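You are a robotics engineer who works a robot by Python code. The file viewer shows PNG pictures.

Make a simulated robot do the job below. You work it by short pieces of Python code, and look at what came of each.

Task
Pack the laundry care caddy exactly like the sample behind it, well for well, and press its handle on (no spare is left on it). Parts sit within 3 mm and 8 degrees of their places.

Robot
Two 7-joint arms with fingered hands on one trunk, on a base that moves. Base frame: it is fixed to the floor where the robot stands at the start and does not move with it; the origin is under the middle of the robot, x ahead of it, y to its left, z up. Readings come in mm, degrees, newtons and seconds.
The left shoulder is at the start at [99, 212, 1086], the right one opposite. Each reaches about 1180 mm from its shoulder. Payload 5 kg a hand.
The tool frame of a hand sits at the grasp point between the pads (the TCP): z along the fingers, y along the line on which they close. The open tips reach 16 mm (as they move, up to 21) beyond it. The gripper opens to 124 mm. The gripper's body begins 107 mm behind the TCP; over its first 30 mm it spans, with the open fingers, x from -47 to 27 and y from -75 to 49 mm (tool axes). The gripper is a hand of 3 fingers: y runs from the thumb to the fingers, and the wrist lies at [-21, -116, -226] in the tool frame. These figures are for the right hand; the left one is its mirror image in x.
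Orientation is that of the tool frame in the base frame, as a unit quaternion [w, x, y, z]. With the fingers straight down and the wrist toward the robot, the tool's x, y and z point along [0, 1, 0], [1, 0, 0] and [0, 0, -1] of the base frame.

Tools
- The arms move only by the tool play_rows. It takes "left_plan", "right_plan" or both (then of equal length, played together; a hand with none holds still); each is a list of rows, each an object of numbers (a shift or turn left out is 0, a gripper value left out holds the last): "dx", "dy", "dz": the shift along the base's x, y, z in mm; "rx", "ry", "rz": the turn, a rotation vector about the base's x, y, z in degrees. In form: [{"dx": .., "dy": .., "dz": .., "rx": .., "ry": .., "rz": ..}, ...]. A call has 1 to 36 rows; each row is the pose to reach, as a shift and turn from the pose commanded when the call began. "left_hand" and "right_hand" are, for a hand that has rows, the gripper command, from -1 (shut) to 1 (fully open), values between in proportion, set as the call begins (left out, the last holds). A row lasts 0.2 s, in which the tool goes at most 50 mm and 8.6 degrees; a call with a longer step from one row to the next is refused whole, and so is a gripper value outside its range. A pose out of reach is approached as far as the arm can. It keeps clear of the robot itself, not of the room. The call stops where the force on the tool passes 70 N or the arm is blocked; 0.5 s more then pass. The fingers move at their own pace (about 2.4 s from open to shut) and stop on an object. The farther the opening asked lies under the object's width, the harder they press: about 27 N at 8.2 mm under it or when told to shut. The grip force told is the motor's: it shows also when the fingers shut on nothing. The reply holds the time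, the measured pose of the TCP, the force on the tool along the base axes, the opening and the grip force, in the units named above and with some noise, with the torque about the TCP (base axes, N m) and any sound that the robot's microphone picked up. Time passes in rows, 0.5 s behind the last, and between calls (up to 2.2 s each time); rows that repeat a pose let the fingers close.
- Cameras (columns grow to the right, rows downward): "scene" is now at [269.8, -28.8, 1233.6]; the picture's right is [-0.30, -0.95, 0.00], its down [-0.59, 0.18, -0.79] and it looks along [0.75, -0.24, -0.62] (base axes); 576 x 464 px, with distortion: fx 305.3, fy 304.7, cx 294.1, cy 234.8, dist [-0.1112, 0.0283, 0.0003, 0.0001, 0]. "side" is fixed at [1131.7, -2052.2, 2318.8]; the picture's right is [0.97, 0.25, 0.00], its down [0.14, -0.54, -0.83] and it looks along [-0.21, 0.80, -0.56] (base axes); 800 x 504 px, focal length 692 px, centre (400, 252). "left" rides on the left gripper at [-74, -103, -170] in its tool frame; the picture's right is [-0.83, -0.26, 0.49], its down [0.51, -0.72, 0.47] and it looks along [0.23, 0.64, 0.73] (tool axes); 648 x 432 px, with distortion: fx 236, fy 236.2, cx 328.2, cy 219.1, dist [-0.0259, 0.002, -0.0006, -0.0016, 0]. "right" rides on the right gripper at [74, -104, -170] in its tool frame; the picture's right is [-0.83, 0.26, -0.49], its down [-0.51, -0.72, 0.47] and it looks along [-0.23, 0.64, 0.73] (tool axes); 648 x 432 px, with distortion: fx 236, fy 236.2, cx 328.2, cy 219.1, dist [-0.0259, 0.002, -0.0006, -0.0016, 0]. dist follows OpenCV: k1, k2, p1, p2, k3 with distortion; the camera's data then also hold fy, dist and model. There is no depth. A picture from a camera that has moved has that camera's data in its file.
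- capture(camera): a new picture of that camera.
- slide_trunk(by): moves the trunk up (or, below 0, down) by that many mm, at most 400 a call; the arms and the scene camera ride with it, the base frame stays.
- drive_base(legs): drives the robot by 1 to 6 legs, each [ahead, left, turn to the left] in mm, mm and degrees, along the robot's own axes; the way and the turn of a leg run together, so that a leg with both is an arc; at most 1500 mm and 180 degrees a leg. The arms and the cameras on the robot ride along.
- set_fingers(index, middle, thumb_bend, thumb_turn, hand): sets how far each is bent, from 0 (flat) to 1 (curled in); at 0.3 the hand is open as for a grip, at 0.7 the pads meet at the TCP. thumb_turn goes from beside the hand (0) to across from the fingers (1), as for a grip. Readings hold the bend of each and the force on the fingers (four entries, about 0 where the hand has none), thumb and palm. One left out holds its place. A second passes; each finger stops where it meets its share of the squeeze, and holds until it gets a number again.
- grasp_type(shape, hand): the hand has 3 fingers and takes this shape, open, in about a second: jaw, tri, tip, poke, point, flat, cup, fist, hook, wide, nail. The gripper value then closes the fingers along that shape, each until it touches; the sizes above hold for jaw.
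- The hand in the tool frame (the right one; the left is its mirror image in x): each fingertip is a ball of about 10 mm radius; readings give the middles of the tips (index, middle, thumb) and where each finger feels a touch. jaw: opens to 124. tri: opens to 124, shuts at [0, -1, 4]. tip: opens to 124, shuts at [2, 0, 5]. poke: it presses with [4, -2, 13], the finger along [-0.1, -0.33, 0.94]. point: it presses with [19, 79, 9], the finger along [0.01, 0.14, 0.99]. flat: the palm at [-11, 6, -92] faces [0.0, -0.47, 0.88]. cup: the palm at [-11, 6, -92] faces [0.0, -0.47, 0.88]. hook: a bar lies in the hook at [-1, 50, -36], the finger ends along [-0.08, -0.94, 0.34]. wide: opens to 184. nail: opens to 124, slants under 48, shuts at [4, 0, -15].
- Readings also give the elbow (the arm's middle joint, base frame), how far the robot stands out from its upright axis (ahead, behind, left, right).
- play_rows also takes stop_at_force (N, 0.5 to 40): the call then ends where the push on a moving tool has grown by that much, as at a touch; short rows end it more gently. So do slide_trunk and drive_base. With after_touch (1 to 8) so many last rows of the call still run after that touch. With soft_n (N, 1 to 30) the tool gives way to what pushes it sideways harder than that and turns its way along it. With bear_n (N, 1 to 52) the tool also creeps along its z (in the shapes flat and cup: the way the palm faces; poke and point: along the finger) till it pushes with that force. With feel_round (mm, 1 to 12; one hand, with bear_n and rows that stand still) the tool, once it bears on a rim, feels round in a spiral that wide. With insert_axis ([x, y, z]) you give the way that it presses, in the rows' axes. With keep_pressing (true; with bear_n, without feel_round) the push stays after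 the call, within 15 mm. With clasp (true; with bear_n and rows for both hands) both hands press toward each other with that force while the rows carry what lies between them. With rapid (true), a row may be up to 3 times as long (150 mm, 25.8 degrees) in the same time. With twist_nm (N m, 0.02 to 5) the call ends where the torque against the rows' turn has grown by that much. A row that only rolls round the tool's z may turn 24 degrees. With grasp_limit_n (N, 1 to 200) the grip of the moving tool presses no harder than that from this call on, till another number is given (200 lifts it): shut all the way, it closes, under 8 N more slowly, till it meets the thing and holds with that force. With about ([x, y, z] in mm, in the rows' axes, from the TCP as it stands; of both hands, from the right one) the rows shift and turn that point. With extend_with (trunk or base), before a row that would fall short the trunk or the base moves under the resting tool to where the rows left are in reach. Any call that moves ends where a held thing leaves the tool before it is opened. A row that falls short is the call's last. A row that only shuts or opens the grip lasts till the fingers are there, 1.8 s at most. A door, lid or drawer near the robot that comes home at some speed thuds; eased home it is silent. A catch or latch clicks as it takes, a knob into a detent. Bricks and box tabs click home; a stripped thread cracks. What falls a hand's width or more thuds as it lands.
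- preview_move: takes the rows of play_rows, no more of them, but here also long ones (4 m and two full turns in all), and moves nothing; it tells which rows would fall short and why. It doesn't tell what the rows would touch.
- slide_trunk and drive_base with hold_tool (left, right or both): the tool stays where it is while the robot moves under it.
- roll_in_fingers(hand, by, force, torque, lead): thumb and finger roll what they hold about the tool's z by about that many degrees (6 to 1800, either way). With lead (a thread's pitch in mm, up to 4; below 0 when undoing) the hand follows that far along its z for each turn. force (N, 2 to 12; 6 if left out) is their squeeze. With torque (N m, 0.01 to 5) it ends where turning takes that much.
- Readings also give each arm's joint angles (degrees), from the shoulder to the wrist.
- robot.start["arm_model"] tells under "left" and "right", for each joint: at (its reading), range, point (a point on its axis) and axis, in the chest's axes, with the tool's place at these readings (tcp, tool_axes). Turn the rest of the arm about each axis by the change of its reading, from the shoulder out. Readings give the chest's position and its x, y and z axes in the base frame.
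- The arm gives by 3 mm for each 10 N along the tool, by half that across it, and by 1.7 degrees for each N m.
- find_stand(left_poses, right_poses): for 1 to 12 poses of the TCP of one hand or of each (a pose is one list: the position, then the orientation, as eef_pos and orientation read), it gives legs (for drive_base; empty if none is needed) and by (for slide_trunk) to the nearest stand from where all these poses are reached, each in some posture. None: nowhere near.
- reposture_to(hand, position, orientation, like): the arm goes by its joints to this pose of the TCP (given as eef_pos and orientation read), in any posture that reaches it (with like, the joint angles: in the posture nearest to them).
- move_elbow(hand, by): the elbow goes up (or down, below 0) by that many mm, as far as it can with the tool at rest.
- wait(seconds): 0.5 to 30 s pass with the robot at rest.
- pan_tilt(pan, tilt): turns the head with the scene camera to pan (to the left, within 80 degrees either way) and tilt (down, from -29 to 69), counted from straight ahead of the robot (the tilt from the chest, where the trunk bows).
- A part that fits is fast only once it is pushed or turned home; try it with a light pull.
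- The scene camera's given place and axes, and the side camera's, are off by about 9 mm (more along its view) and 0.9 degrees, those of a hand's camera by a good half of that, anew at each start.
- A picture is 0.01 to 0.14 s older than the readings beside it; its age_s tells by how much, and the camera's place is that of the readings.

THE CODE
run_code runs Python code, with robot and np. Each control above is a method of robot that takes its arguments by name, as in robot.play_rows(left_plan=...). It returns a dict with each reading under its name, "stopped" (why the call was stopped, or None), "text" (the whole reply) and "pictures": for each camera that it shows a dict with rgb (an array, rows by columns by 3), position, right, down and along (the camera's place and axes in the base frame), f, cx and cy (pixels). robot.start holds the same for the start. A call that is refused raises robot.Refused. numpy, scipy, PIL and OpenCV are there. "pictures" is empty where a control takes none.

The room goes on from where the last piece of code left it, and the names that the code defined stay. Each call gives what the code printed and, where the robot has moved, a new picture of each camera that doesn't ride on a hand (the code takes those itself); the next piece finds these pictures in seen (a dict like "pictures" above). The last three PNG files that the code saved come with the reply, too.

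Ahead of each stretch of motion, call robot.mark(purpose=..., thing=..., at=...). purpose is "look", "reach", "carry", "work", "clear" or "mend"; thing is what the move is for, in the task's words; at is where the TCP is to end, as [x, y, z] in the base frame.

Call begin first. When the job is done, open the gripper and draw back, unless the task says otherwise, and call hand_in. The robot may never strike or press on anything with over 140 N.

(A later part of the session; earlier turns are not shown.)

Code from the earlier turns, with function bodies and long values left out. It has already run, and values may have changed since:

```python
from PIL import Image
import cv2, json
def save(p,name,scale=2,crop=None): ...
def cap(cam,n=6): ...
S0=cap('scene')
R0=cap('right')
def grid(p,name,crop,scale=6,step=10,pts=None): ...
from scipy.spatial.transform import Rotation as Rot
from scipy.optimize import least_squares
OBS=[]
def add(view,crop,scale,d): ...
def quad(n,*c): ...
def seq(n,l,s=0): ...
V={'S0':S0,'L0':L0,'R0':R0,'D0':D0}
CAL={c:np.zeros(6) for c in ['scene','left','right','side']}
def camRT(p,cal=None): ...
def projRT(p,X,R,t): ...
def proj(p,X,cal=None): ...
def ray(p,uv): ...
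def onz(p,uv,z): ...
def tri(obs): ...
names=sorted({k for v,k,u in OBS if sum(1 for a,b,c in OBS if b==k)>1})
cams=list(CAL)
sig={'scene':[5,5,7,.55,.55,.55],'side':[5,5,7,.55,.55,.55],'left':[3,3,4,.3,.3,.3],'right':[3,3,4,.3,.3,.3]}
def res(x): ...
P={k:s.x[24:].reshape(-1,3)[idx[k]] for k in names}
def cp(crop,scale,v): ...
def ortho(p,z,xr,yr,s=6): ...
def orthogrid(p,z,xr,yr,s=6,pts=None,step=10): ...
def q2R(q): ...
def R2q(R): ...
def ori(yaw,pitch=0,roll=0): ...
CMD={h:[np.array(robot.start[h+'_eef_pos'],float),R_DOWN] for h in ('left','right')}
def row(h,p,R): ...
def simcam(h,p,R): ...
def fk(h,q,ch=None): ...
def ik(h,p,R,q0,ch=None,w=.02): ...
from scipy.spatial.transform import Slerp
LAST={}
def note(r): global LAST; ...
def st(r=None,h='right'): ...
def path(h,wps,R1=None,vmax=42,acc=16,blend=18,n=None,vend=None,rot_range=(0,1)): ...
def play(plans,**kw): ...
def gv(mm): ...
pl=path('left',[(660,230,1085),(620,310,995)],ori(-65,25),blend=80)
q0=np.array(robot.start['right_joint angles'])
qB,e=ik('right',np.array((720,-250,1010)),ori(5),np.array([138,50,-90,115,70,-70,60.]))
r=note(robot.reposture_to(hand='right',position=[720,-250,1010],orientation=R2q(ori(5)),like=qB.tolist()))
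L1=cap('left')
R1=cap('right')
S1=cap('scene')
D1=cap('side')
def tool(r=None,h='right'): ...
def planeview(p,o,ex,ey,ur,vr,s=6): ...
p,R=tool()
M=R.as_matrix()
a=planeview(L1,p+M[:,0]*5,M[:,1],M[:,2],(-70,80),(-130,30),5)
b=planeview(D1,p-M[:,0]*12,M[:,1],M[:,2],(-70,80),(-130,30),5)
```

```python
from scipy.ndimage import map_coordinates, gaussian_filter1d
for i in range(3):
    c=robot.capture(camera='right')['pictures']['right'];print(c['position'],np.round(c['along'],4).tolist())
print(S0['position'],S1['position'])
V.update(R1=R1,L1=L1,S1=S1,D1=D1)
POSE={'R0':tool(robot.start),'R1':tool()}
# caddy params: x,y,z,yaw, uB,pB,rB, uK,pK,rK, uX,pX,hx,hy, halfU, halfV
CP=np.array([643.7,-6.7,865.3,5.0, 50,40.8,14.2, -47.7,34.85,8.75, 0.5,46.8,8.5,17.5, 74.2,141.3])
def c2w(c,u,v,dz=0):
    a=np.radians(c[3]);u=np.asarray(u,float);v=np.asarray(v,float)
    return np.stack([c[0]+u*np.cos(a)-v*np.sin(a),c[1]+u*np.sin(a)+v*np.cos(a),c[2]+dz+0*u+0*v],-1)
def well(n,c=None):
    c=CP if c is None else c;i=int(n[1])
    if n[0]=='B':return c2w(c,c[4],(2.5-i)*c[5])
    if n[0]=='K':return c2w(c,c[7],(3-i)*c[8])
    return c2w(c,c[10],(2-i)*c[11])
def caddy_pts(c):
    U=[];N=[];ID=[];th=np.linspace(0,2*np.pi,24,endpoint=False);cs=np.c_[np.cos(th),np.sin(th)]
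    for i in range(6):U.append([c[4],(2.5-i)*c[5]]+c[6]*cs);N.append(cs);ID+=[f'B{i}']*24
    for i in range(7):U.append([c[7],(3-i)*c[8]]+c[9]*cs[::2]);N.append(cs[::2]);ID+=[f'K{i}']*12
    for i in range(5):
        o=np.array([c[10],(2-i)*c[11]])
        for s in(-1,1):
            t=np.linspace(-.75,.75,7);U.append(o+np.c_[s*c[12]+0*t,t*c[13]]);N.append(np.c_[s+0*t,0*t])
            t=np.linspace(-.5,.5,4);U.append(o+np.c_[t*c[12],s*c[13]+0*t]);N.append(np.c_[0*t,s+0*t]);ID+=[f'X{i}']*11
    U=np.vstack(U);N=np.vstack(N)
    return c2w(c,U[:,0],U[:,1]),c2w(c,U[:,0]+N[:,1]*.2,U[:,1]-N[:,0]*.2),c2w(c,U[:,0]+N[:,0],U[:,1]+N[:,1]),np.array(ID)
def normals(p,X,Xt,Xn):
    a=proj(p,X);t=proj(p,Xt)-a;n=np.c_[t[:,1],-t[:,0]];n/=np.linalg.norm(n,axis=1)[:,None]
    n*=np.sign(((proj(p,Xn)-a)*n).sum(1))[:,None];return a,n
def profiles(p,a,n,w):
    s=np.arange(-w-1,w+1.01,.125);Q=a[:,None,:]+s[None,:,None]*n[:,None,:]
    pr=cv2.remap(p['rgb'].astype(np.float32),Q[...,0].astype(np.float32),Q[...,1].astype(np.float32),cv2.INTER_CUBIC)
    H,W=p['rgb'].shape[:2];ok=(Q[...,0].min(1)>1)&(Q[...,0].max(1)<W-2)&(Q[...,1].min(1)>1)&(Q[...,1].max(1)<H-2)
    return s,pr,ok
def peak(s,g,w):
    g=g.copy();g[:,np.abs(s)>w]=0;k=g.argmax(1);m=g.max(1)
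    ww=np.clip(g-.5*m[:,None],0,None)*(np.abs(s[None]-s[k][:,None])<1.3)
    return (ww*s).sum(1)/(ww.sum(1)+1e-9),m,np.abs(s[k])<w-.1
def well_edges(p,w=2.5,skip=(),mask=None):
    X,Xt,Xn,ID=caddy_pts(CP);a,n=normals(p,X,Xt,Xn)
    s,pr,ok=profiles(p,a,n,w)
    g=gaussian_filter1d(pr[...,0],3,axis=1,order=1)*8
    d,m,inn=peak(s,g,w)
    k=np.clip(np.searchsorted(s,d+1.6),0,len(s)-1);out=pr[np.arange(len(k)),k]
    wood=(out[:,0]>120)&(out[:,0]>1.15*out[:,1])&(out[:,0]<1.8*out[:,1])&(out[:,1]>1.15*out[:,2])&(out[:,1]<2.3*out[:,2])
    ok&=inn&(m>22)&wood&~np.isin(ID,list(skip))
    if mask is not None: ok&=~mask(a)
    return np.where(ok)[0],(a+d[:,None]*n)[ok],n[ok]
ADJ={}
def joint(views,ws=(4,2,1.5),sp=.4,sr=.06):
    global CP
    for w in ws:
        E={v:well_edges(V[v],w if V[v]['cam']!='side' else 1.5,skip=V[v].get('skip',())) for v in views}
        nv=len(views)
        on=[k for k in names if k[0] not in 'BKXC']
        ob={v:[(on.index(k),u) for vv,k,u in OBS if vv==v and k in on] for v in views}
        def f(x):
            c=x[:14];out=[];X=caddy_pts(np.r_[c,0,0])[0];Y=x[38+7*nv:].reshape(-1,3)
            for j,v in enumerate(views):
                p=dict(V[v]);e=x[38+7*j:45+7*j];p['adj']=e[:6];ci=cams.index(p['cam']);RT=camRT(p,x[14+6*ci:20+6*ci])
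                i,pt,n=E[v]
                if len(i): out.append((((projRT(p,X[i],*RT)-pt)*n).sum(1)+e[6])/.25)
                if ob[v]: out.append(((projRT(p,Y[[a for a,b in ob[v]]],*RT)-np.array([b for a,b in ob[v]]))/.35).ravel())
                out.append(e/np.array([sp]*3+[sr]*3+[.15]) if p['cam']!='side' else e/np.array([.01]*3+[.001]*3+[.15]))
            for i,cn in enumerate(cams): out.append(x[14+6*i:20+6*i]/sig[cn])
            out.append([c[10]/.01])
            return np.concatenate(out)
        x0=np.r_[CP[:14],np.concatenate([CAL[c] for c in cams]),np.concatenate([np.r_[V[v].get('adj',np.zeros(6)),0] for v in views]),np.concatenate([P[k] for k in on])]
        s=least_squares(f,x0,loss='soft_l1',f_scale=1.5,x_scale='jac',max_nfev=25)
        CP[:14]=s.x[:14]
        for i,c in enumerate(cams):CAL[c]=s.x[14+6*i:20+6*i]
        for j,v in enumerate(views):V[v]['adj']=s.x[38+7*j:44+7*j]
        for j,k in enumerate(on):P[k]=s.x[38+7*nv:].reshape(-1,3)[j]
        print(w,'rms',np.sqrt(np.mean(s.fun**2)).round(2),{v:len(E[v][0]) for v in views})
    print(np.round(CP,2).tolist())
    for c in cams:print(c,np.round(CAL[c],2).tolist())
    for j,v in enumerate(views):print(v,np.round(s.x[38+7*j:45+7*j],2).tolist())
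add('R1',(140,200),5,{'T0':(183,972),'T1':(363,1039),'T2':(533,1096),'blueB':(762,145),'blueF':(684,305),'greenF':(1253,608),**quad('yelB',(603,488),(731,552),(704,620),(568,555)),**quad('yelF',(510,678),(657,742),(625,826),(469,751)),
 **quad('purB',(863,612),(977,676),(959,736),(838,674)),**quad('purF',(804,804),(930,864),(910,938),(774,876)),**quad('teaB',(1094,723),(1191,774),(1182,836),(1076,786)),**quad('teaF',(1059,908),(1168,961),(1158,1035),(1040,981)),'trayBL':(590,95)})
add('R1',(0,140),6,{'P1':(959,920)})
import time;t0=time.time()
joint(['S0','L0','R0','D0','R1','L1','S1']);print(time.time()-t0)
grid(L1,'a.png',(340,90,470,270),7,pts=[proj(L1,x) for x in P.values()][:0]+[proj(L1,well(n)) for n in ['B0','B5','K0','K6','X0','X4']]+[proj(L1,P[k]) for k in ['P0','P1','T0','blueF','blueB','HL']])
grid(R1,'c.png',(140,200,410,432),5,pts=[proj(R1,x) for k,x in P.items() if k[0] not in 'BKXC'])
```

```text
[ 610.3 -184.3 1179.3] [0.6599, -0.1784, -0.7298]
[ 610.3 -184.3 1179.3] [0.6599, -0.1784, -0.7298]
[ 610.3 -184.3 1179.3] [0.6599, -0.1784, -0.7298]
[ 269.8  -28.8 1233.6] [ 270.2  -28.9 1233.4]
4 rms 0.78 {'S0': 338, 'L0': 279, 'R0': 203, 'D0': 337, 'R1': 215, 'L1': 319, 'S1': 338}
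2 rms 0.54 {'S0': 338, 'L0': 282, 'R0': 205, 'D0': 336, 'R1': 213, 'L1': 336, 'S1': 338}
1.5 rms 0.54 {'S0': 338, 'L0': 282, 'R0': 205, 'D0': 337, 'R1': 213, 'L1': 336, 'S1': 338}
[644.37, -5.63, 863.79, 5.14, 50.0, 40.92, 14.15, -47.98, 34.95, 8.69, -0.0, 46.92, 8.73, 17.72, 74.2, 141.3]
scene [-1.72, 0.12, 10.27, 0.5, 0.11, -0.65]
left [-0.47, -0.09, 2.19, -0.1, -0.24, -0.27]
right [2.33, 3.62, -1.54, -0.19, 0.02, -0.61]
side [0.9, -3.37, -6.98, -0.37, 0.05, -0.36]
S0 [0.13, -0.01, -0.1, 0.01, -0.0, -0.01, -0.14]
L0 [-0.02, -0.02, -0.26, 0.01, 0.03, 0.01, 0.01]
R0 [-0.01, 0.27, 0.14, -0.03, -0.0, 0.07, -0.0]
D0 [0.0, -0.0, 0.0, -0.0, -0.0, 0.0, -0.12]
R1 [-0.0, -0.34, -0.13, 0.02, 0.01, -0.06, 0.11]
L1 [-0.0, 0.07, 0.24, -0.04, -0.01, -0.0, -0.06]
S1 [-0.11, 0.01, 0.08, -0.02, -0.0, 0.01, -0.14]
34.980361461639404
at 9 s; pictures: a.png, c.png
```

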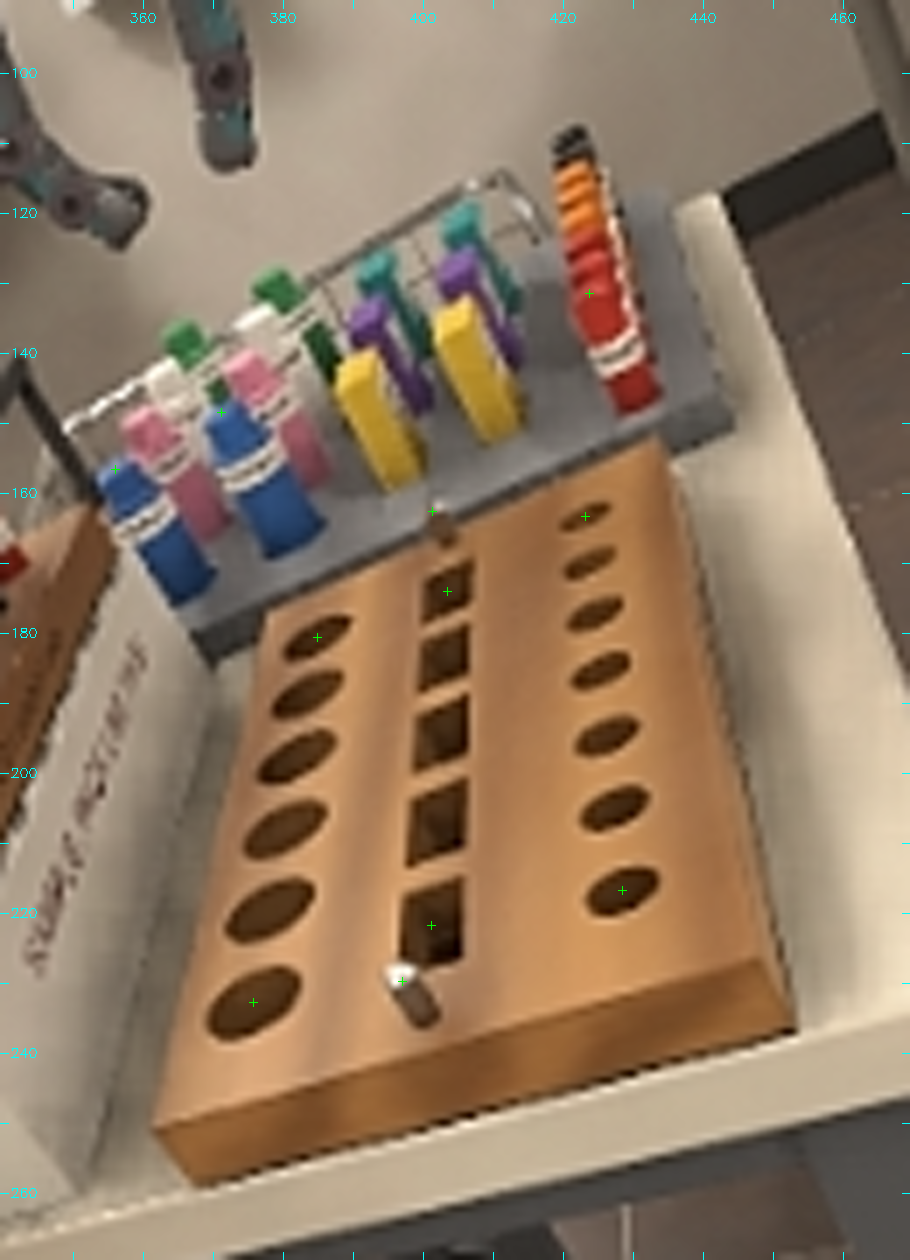

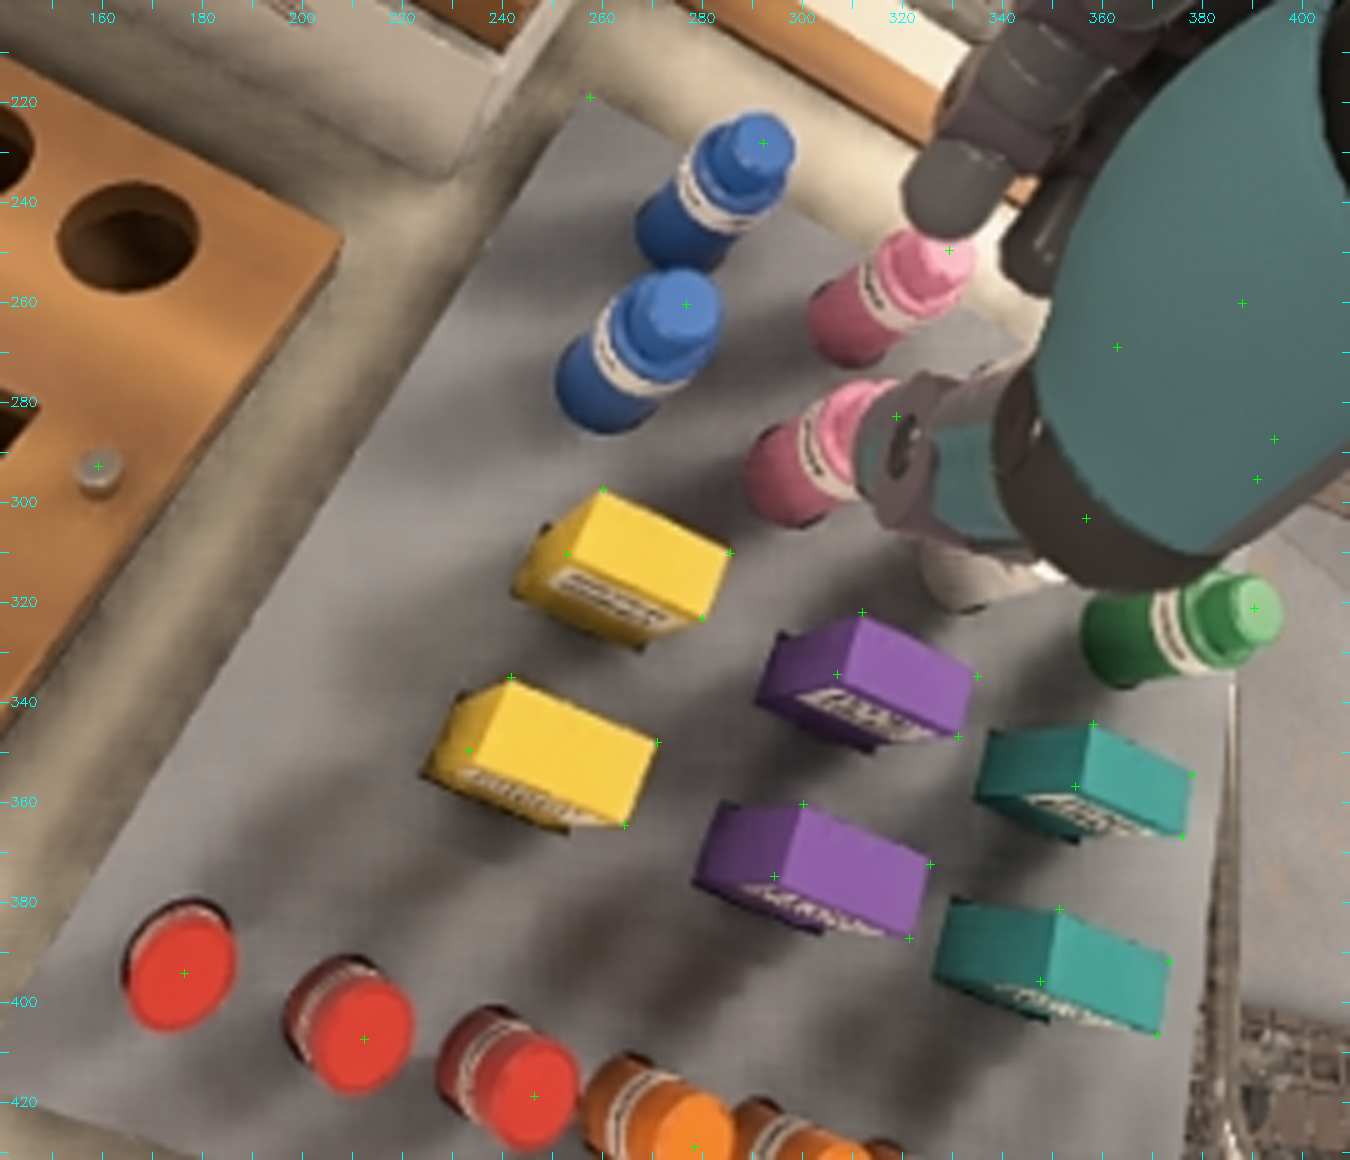

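```python
np.set_printoptions(precision=2,suppress=True,linewidth=160)
def w2c(X):
    a=np.radians(CP[3]);d=np.asarray(X)-CP[:3];return np.array([d[0]*np.cos(a)+d[1]*np.sin(a),-d[0]*np.sin(a)+d[1]*np.cos(a),X[2]])
PART={}
for k in [f'T{i}' for i in range(8)]+[c+r for c in('blue','pink','white','green') for r in 'FB']:
    PART[k]=dict(top=P[k].copy(),kind='stick' if k[0]=='T' else 'bottle',yaw=CP[3]);print(k,P[k],w2c(P[k]))
for k in [c+r for c in('yel','pur','tea') for r in 'FB']:
    c=np.array([P[k+s] for s in('BL','BR','FR','FL')]);d=(c[0]+c[3]-c[1]-c[2])/2;e=(c[0]+c[1]-c[2]-c[3])/2
    PART[k]=dict(top=c.mean(0),kind='box',yaw=np.degrees(np.arctan2(-d[0],d[1])));print(k,c.mean(0),w2c(c.mean(0)),np.linalg.norm(d).round(1),np.linalg.norm(e).round(1),PART[k]['yaw'].round(1))
for k in ['P0','P1','HL','HR','HfR','trayFL','trayFR','trayBL']:print(k,P[k],w2c(P[k]))
v=np.array([-np.sin(np.radians(5)),np.cos(np.radians(5)),0]);ez=np.array([0,0,-1.])
def facing(p,o):
    t=camRT(p)[1];d=o-t;d[2]=0;d/=np.linalg.norm(d);return np.array([d[1],-d[0],0])
ims=[planeview(p,PART[k]['top'],facing(p,PART[k]['top']),ez,(-25,25),(-15,85),7) for p,k in [(S0,'blueF'),(L1,'blueF'),(R0,'blueB'),(S0,'T0')]]
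Image.fromarray(np.hstack(ims)).save('a.png')
```

```text
T0 [ 592.93 -206.33  903.46] [ -69.21 -195.28  903.46]
T1 [ 595.43 -238.94  904.02] [ -69.63 -227.99  904.02]
T2 [ 598.37 -271.83  903.51] [ -69.65 -261.01  903.51]
T3 [ 601.55 -304.62  903.8 ] [ -69.42 -293.96  903.8 ]
T4 [ 604.25 -337.48  903.77] [ -69.68 -326.92  903.77]
T5 [ 607.32 -370.46  903.93] [ -69.58 -360.04  903.93]
T6 [ 609.91 -403.29  903.66] [ -69.94 -392.98  903.66]
T7 [ 613.41 -435.72  902.52] [ -69.36 -425.59  902.52]
blueF [ 738.28 -218.42  921.06] [  74.47 -220.35  921.06]
blueB [ 789.57 -213.83  921.1 ] [ 125.97 -220.37  921.1 ]
pinkF [ 743.72 -278.16  921.07] [  74.54 -280.33  921.07]
pinkB [ 794.65 -272.99  921.91] [ 125.73 -279.75  921.91]
whiteF [ 748.35 -337.23  922.1 ] [  73.87 -339.58  922.1 ]
whiteB [ 800.1  -331.82  921.8 ] [ 125.89 -338.83  921.8 ]
greenF [ 754.07 -396.51  920.86] [  74.25 -399.14  920.86]
greenB [ 805.45 -392.51  921.34] [ 125.79 -399.75  921.34]
yelF [ 649.01 -246.52  905.17] [ -16.95 -240.34  905.17] 34.3 15.3 3.0
yelB [ 690.43 -242.94  905.31] [  24.62 -240.49  905.31] 33.6 15.5 4.4
purF [ 654.91 -316.38  905.11] [ -17.34 -310.44  905.11] 34.3 14.5 2.9
purB [ 696.85 -312.65  904.82] [  24.78 -310.49  904.82] 34.2 14.8 1.7
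teaF [ 661.51 -386.19  904.63] [ -17.02 -380.57  904.63] 33.4 14.9 2.6
teaB [ 702.98 -382.27  904.86] [  24.64 -380.38  904.86] 33.7 15.0 4.0
P0 [632.82 124.66 876.66] [  0.17 130.8  876.66]
P1 [ 656.34 -135.69  878.19] [   0.28 -130.61  878.19]
HL [ 887.46 -159.16  943.69] [ 228.36 -174.69  943.69]
HR [ 910.96 -428.92  942.22] [ 227.61 -445.47  942.22]
HfR [ 911.43 -423.69  846.6 ] [ 228.55 -440.3   846.6 ]
trayFL [ 565.03 -186.9   855.45] [ -95.25 -173.44  855.45]
trayFR [ 589.04 -458.86  855.31] [ -95.71 -446.46  855.31]
trayBL [ 813.12 -166.87  854.96] [ 153.63 -175.71  854.96]
at 9 s; pictures: a.png
```

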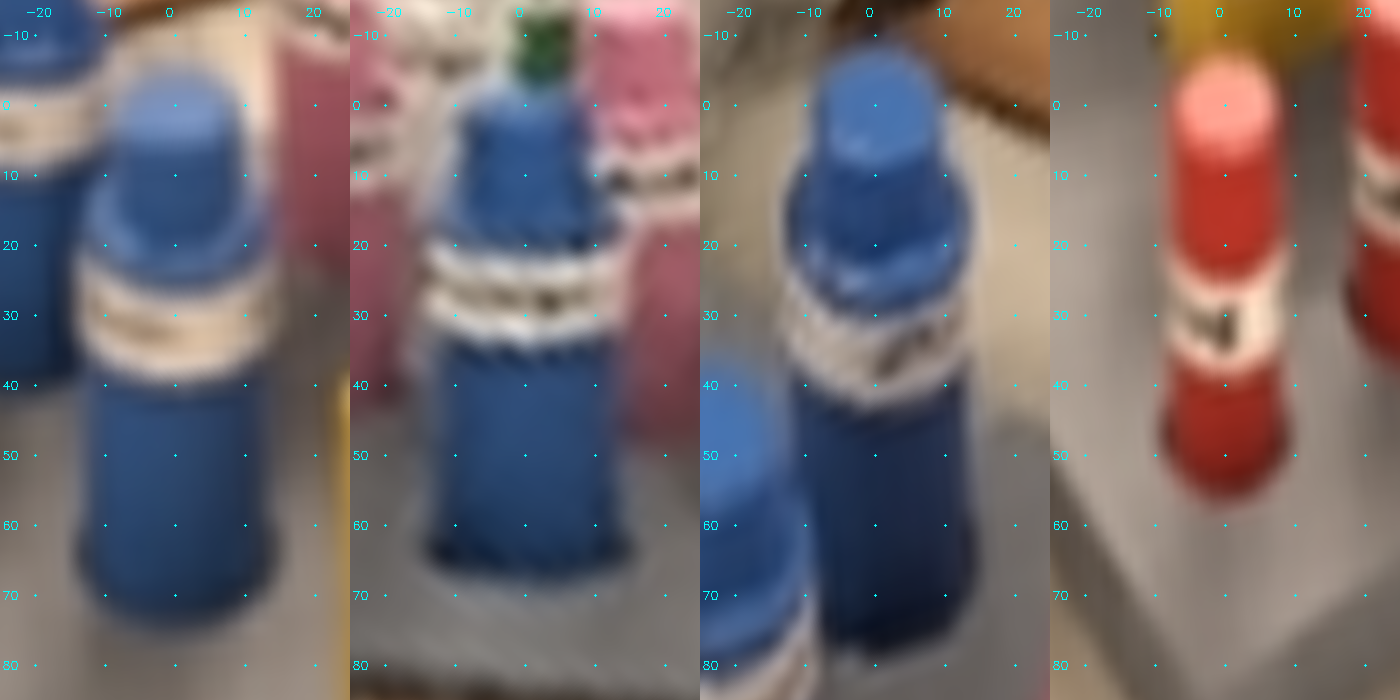

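```python
YAW=CP[3]
U=np.array([np.cos(np.radians(YAW)),np.sin(np.radians(YAW)),0]);W=np.array([-U[1],U[0],0]);Z=np.array([0,0,1.])
def cw(u,v,z): return np.r_[c2w(CP,u,v)[:2],z]
for i in range(8): PART[f'T{i}']['top']=cw(-69.6,-195.1-32.97*i,903.7)
def sync(h='right',r=None):
    CMD[h]=list(tool(r,h))
def go(wps,R=None,h='right',hand=None,hold=0,vmax=42,acc=16,blend=18,n=None,rot_range=(0,1),**kw):
    pl=path(h,wps,R,vmax=vmax,acc=acc,blend=blend,n=n,rot_range=rot_range);pl+=[pl[-1]]*hold
    if hand is not None: kw[h+'_hand']=hand
    r=play({h:pl},**kw);st(r,h);return r
RG=ori(YAW)
g=PART['T0']['top']-2.3*U+3.8*W-1.5*Z
robot.mark(purpose='reach',thing='red stick',at=g.tolist())
r=go([g+50*Z,g+24*Z],RG,hand=gv(21),blend=25)
R2=cap('right',4);L2=cap('left',4);S2=cap('scene',4)
def cyl_pts(top,r,h,ax=np.array([0,0,-1.]),n=24):
    ax=ax/np.linalg.norm(ax);a=np.cross(ax,[0,1,0]);a/=np.linalg.norm(a);b=np.cross(ax,a)
    th=np.linspace(0,2*np.pi,n,endpoint=False)[:,None];c=r*(np.cos(th)*a+np.sin(th)*b)
    return np.vstack([top+c,top+c+ax*h])
def zoom(p,X,half=45,scale=7,pts=(),cols=None):
    c=np.round(proj(p,X)).astype(int);x0,y0=c[0]-half,c[1]-half
    im=cv2.warpAffine(p['rgb'],np.array([[scale,0,(-x0+.5)*scale-.5],[0,scale,(-y0+.5)*scale-.5]]),(2*half*scale,2*half*scale),flags=cv2.INTER_CUBIC)
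    for j,Q in enumerate(pts):
        for q in proj(p,np.atleast_2d(Q)):
            cv2.circle(im,(int(round((q[0]-x0+.5)*scale-.5)),int(round((q[1]-y0+.5)*scale-.5))),1,[(0,255,0),(0,255,255),(255,255,255),(255,0,255)][j%4],-1)
    return im
def tipsW(r=None,h='right'):
    r=r or LAST;p,R=tool(r,h);return p+R.apply(np.array(r[h+'_fingertips']))
def ballpts(p,c,r=10):
    t=camRT(p)[1];d=c-t;d/=np.linalg.norm(d);return cyl_pts(c,r,0,d,20)[:20]
def show(name,items):
    Image.fromarray(np.hstack(items)).save(name)
tp=tipsW()
show('a.png',[zoom(p,tp.mean(0)-Z*10,h,s,[cyl_pts(PART['T0']['top'],7.75,48),np.vstack([ballpts(p,c) for c in tp])]) for p,h,s in [(R2,50,6),(L2,30,10),(S2,30,10)]])
save(R2,'r.png',2)
```

```text
t 11.1 stop None pos [591.3, -201.7, 926.9] cmd [ 589.89 -202.6   926.2 ] rerr [0.   0.   0.13] F [-0.8, 0.1, -0.7] T [-0.01, -0.05, -0.01] open 22.7 gf 0.0 tips [[7.7, 20.0, 5.5], [-15.5, 19.8, 5.1], [-0.6, -21.6, 2.6]] ff [0.0, 0.0, 0.0, 0.0, 0.0, 0.1] q [138.6, 68.2, -93.6, 139.9, 64.6, -77.4, 70.0]
at 11 s; pictures: scene, side, a.png, r.png
```

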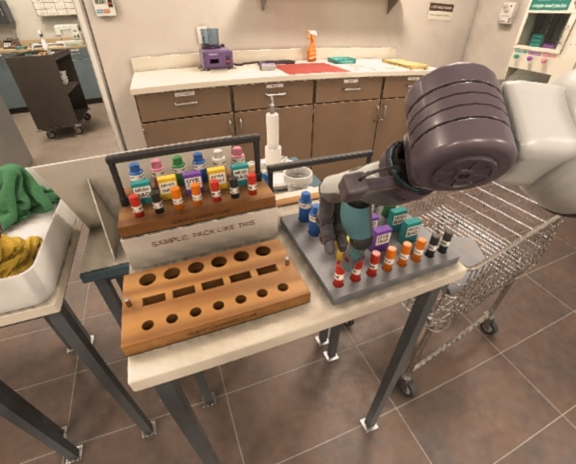

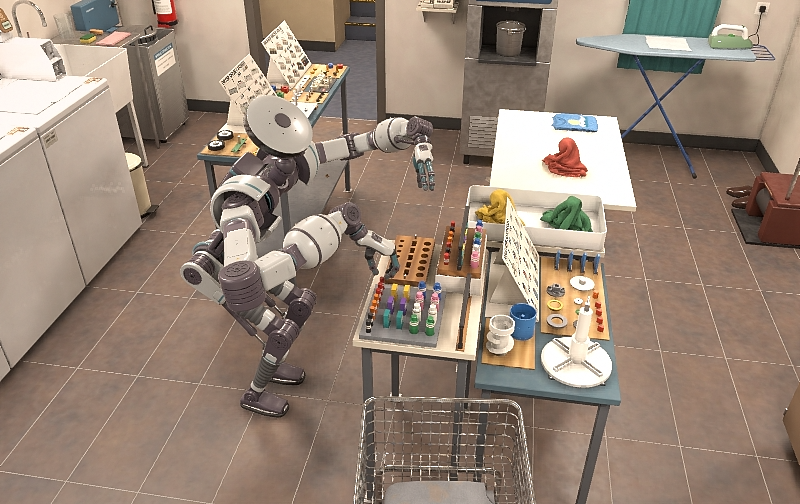

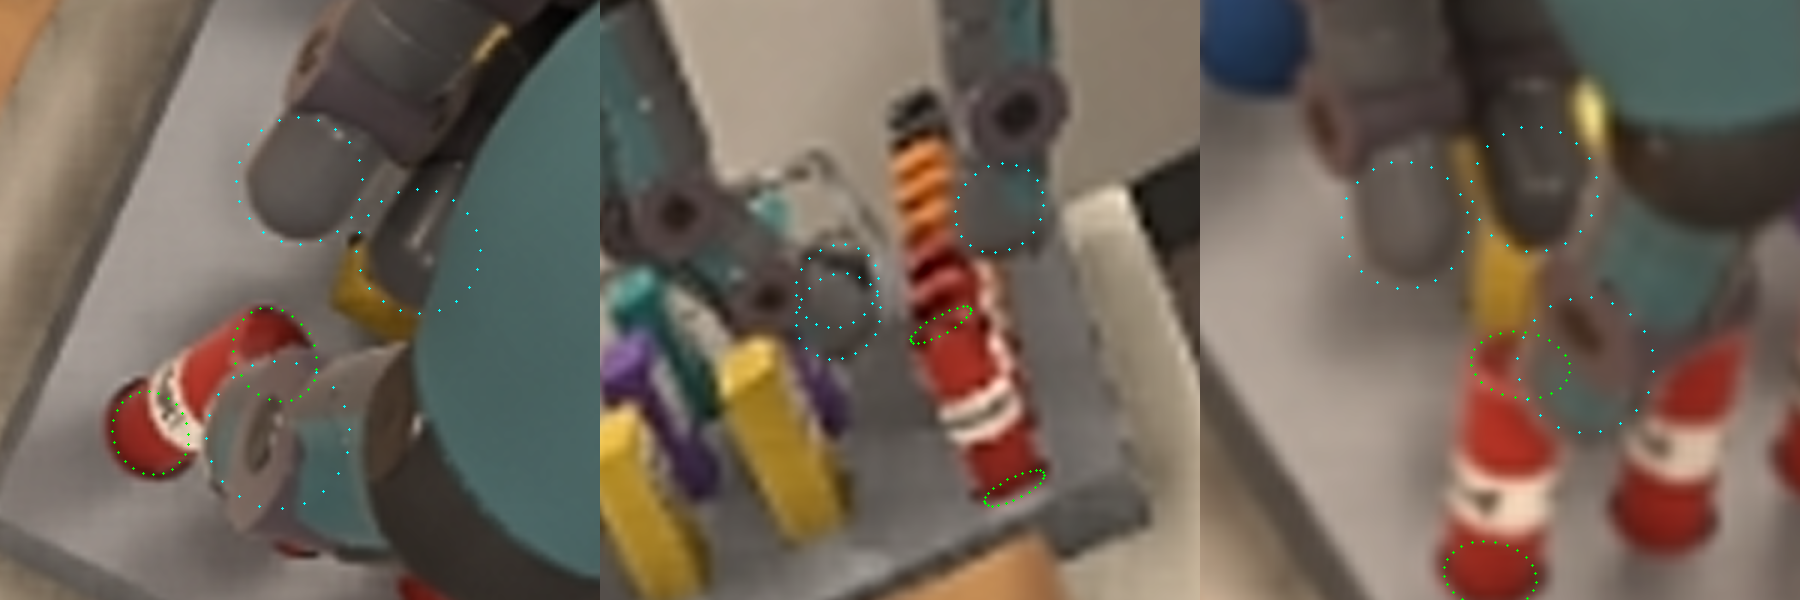

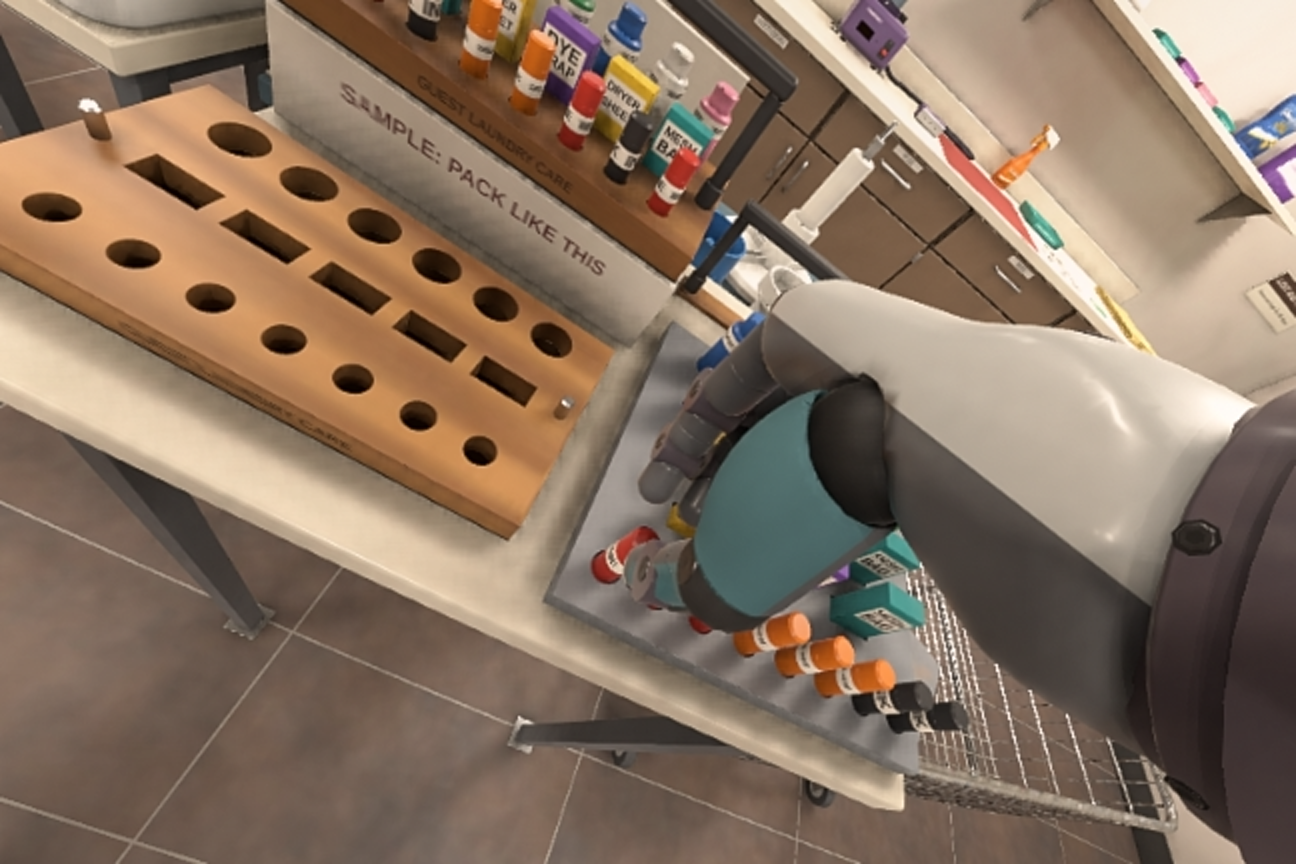

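```python
V['R2']=R2
def fitview(p,ws=(4,2,1.5),sp=1.5,sr=.15,skip=()):
    """fit this view's pose to the caddy's wells"""
    X=caddy_pts(CP)[0];p['adj']=np.zeros(6)
    for w in ws:
        i,pt,n=well_edges(p,w,skip=skip)
        def f(e):
            q=dict(p);q['adj']=e[:6]
            return np.r_[(((proj(q,X[i])-pt)*n).sum(1)+e[6])/.25,e/np.array([sp]*3+[sr]*3+[.15])]
        s=least_squares(f,np.r_[p['adj'],0],loss='soft_l1');p['adj']=s.x[:6]
    return len(i),np.sqrt(np.mean(s.fun**2)).round(2),s.x
print(fitview(R2),fitview(L2),fitview(S2))
sync()
r=go([g],RG,acc=10,vmax=20)
r=go([CMD['right'][0]],hand=-1,grasp_limit_n=12,n=1)
print(r['text'])
R3=cap('right',4);L3=cap('left',4);S3=cap('scene',4)
tp=tipsW()
show('a.png',[zoom(p,tp.mean(0)-Z*10,h,s,[cyl_pts(PART['T0']['top'],7.75,48),np.vstack([ballpts(p,c) for c in tp])]) for p,h,s in [(R3,50,6),(L3,30,10),(S3,30,10)]])
```

```text
(338, np.float64(0.43), array([-0.35, -0.05, -0.43, -0.09, -0.19, -0.15,  0.05])) (337, np.float64(0.51), array([ 0.22,  0.41,  0.36, -0.02,  0.01,  0.  , -0.05])) (338, np.float64(0.36), array([ 0.94, -0.02,  0.13, -0.02,  0.08, -0.01, -0.15]))
t 12.0 stop None pos [589.0, -204.1, 900.7] cmd [ 589.89 -202.6   902.2 ] rerr [0.   0.   0.13] F [-0.8, -0.8, -0.1] T [0.01, 0.02, 0.03] open 23.0 gf 0.0 tips [[7.7, 20.0, 5.5], [-15.5, 19.8, 5.1], [-0.6, -21.6, 2.6]] ff [0.0, 0.1, 0.0, 0.0, 0.1, 0.0] q [135.9, 68.6, -94.6, 140.6, 61.2, -76.3, 70.9]
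t 13.3 stop None pos [588.9, -204.3, 900.7] cmd [ 589.89 -202.6   902.2 ] rerr [0.   0.   0.13] F [0.0, 0.0, -0.1] T [0.0, 0.0, -0.01] open 9.1 gf 8.4 tips [[8.4, 11.7, 5.5], [-16.0, 10.2, 3.7], [-1.0, -15.8, 2.5]] ff [3.8, 1.0, 0.0, 0.0, 4.9, 0.0] q [135.9, 68.6, -94.6, 140.6, 61.2, -76.3, 70.8]
t: 13.3
left_eef_pos: [619.7, 308.3, 993.9]
left_orientation: [0.211, 0.952, 0.214, 0.048]
left_force: [-0.1, 0.8, 0.2]
left_mean force: [0.3, 0.23, -0.28]
left_torque: [0.02, 0.03, 0.03]
left_opening: 123.9
left_gripper_force: 0.0
left_shape: jaw
left_bend: [0.3, 0.3, 0.3, 0.97]
left_finger forces: [0.1, 0.0, 0.0, 0.1, 0.1, 0.0]
left_fingertips: [[-8.1, 71.8, 3.2], [16.7, 72.0, 5.3], [1.0, -72.1, 2.9]]
left_joint angles: [57.9, 70.0, -1.0, 117.2, 116.5, -65.1, -34.4]
left_elbow: [194.5, 660.0, 947.6]
right_eef_pos: [588.9, -204.3, 900.7]
right_orientation: [0.0, 0.674, 0.739, 0.0]
right_force: [0.0, 0.0, -0.1]
right_mean force: [0.26, 0.19, 0.16]
right_torque: [0.0, 0.0, -0.01]
right_opening: 9.1
right_gripper_force: 8.4
right_shape: jaw
right_bend: [0.69, 0.7, 0.66, 1.0]
right_finger forces: [3.8, 1.0, 0.0, 0.0, 4.9, 0.0]
right_fingertips: [[8.4, 11.7, 5.5], [-16.0, 10.2, 3.7], [-1.0, -15.8, 2.5]]
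right_touch: [[3.9, 6.4, 5.5], [-9.2, 4.7, 3.8], [-0.9, -7.3, 3.0]]
right_joint angles: [135.9, 68.6, -94.6, 140.6, 61.2, -76.3, 70.8]
right_elbow: [305.6, -645.3, 1120.0]
right joints allow a turn about the tool's z of: [100.0, -240.0]
trunk travel left (down, up): [-275.0, 288.0]
robot x, y, heading: [-2.8, 3.9, 0.2]
stands out: [679.0, 297.0, 752.0, 718.0]
chest position: [82.8, -0.1, 1101.4]
chest axes: [[0.809, 0.0, -0.5878], [0.0, 1.0, 0.0], [0.5878, 0.0, 0.809]]
head pan, tilt: [-17.4, 38.0]
at 13 s; pictures: scene, side, a.png
```

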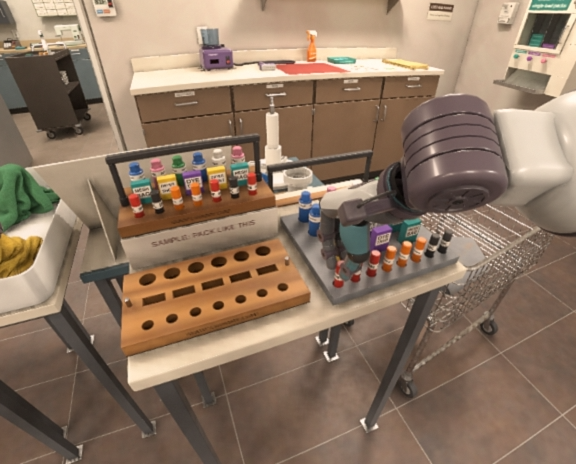

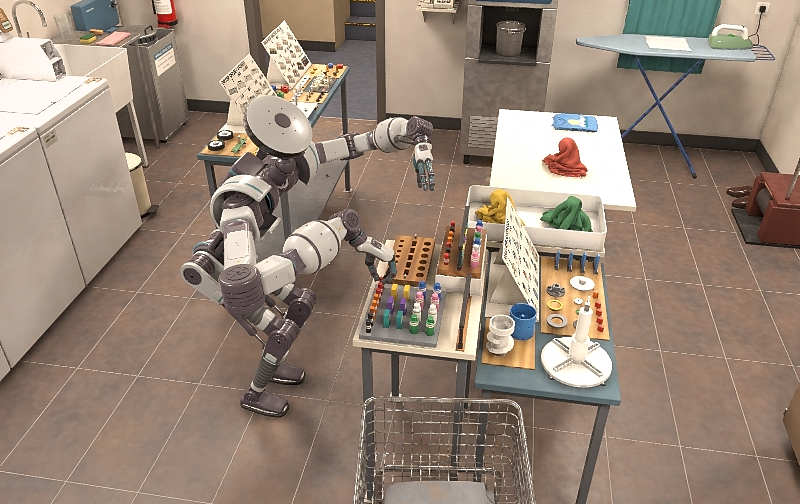

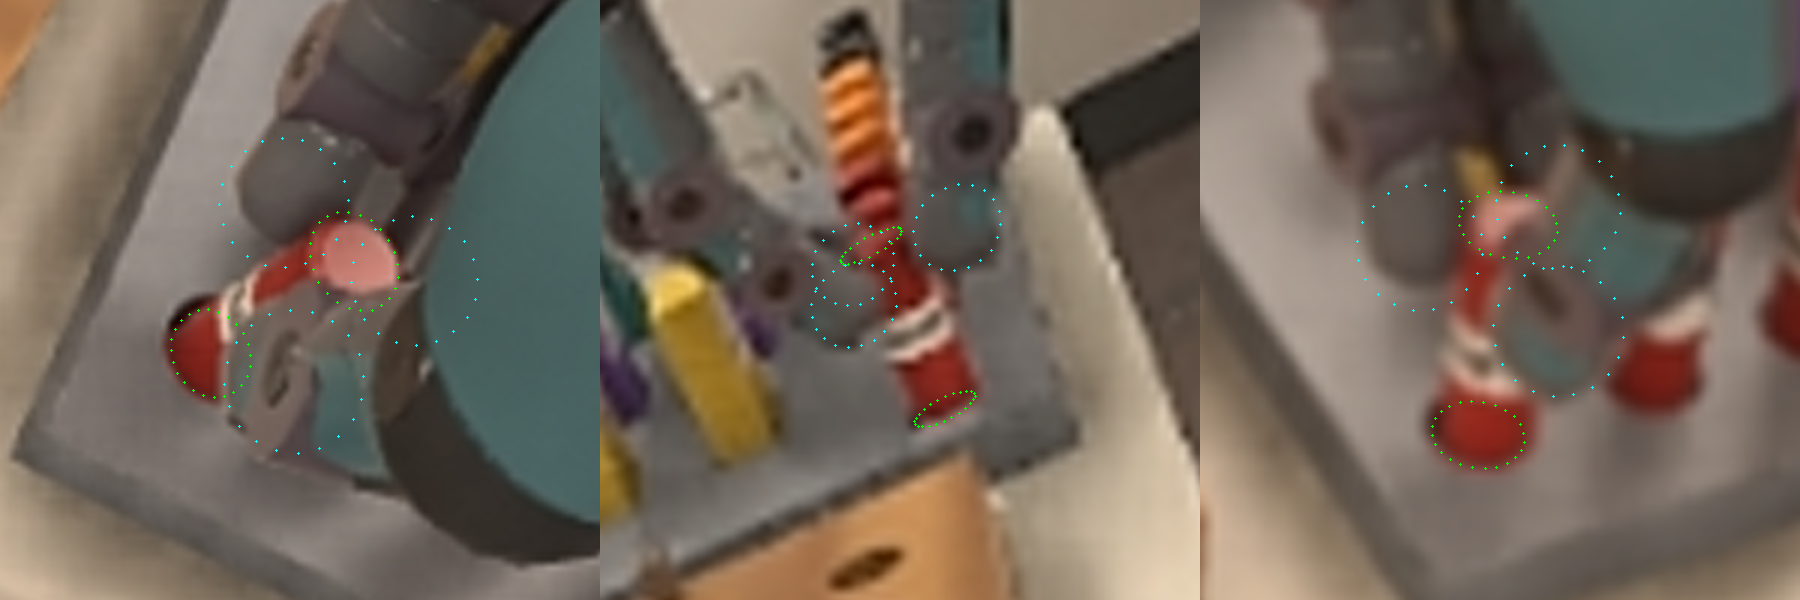

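```python
pk,Rk=tool();print(pk, w2c(pk))
off=pk-PART['T0']['top'];print('off',off@U,off@W,off[2])
tgt=well('K6')+off;tgt[2]=931
robot.mark(purpose='carry',thing='red stick',at=[tgt[0],tgt[1],901])
c0=CMD['right'][0].copy();d=c0-pk
r=go([c0+44*Z,tgt+d+14*Z,tgt+d],blend=16,acc=12,vmax=36)
print(r.get('right_touch'))
R4=cap('right',4);L4=cap('left',4);S4=cap('scene',4)
for p in (R4,L4,S4):print(fitview(p,skip=('K6',)))
p,R=tool();top=p-off
show('a.png',[zoom(q,top-Z*40,h,s,[cyl_pts(top,7.75,58),cyl_pts(well('K6'),8.7,0)]) for q,h,s in [(R4,37,8),(L4,25,12),(S4,30,10)]])
show('b.png',[zoom(q,top-Z*40,h,s) for q,h,s in [(R4,37,8),(L4,25,12),(S4,30,10)]][:1]+[planeview(L4,p+R.apply([7,0,0]),R.apply([0,1,0]),R.apply([0,0,1]),(-60,60),(-44,74.4),5)[:592]])
```

```text
[ 588.9 -204.3  900.7] [ -73.04 -192.91  900.7 ]
off -3.4390289033216166 2.1944276982925763 -3.0
t 15.2 stop None pos [601.4, -111.7, 932.3] cmd [ 603.34 -110.78  932.5 ] rerr [0.   0.   0.13] F [-0.2, 0.7, -0.2] T [0.01, 0.01, -0.04] open 6.8 gf 12.2 tips [[8.4, 11.7, 5.5], [-16.2, 7.6, 3.5], [0.4, -12.8, 2.7]] ff [7.1, 2.8, 0.0, 0.1, 9.4, 0.1] q [139.5, 54.0, -93.5, 137.5, 64.3, -82.1, 80.8]
[[3.3, 6.3, 4.3], [-8.3, 4.0, 4.0], [-0.8, -6.1, 3.3]]
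(314, np.float64(0.4), array([-1.4 ,  0.25, -0.23, -0.04, -0.1 , -0.04,  0.01]))
(324, np.float64(0.46), array([-0.06,  0.13,  0.39, -0.02, -0.02,  0.03, -0.05]))
(314, np.float64(0.39), array([ 0.7 , -0.41,  0.39,  0.  ,  0.08,  0.06, -0.16]))
Traceback (most recent call last):
  File "code16", line 12, in <module>
    show('a.png',[zoom(q,top-Z*40,h,s,[cyl_pts(top,7.75,58),cyl_pts(well('K6'),8.7,0)]) for q,h,s in [(R4,37,8),(L4,25,12),(S4,30,10)]])
    ~~~~^^^^^^^^^^^^^^^^^^^^^^^^^^^^^^^^^^^^^^^^^^^^^^^^^^^^^^^^^^^^^^^^^^^^^^^^^^^^^^^^^^^^^^^^^^^^^^^^^^^^^^^^^^^^^^^^^^^^^^^^^^^^^^^^
  File "code14", line 33, in show
    Image.fromarray(np.hstack(items)).save(name)
                    ~~~~~~~~~^^^^^^^
ValueError: all the input array dimensions except for the concatenation axis must match exactly, but along dimension 0, the array at index 0 has size 592 and the array at index 1 has size 600
at 15 s; pictures: scene, side
```

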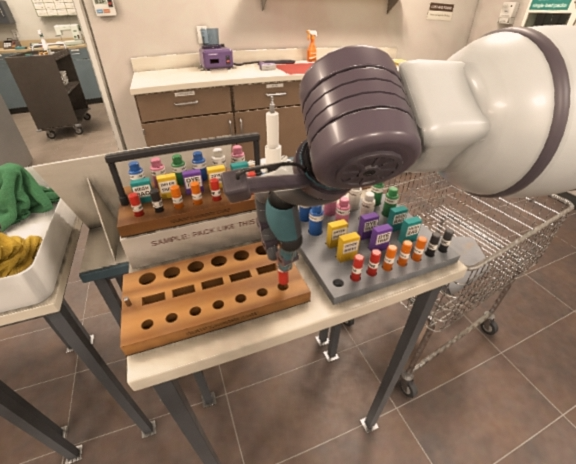

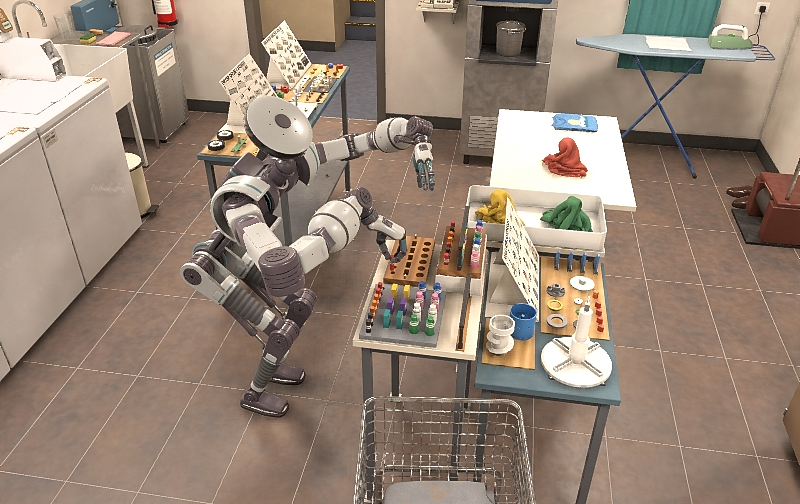

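```python
def show(name,items):
    H=max(i.shape[0] for i in items)
    Image.fromarray(np.hstack([np.pad(i,((0,H-i.shape[0]),(0,4),(0,0))) for i in items])).save(name)
show('a.png',[zoom(q,top-Z*40,h,s,[cyl_pts(top,7.75,58),cyl_pts(well('K6'),8.7,0)]) for q,h,s in [(R4,37,8),(L4,25,12),(S4,30,10)]])
show('b.png',[zoom(R4,top-Z*40,37,10),planeview(L4,p+R.apply([7,0,0]),R.apply([0,1,0]),R.apply([0,0,1]),(-60,60),(-44,80),6)])
```

```text
at 15 s; pictures: a.png, b.png
```

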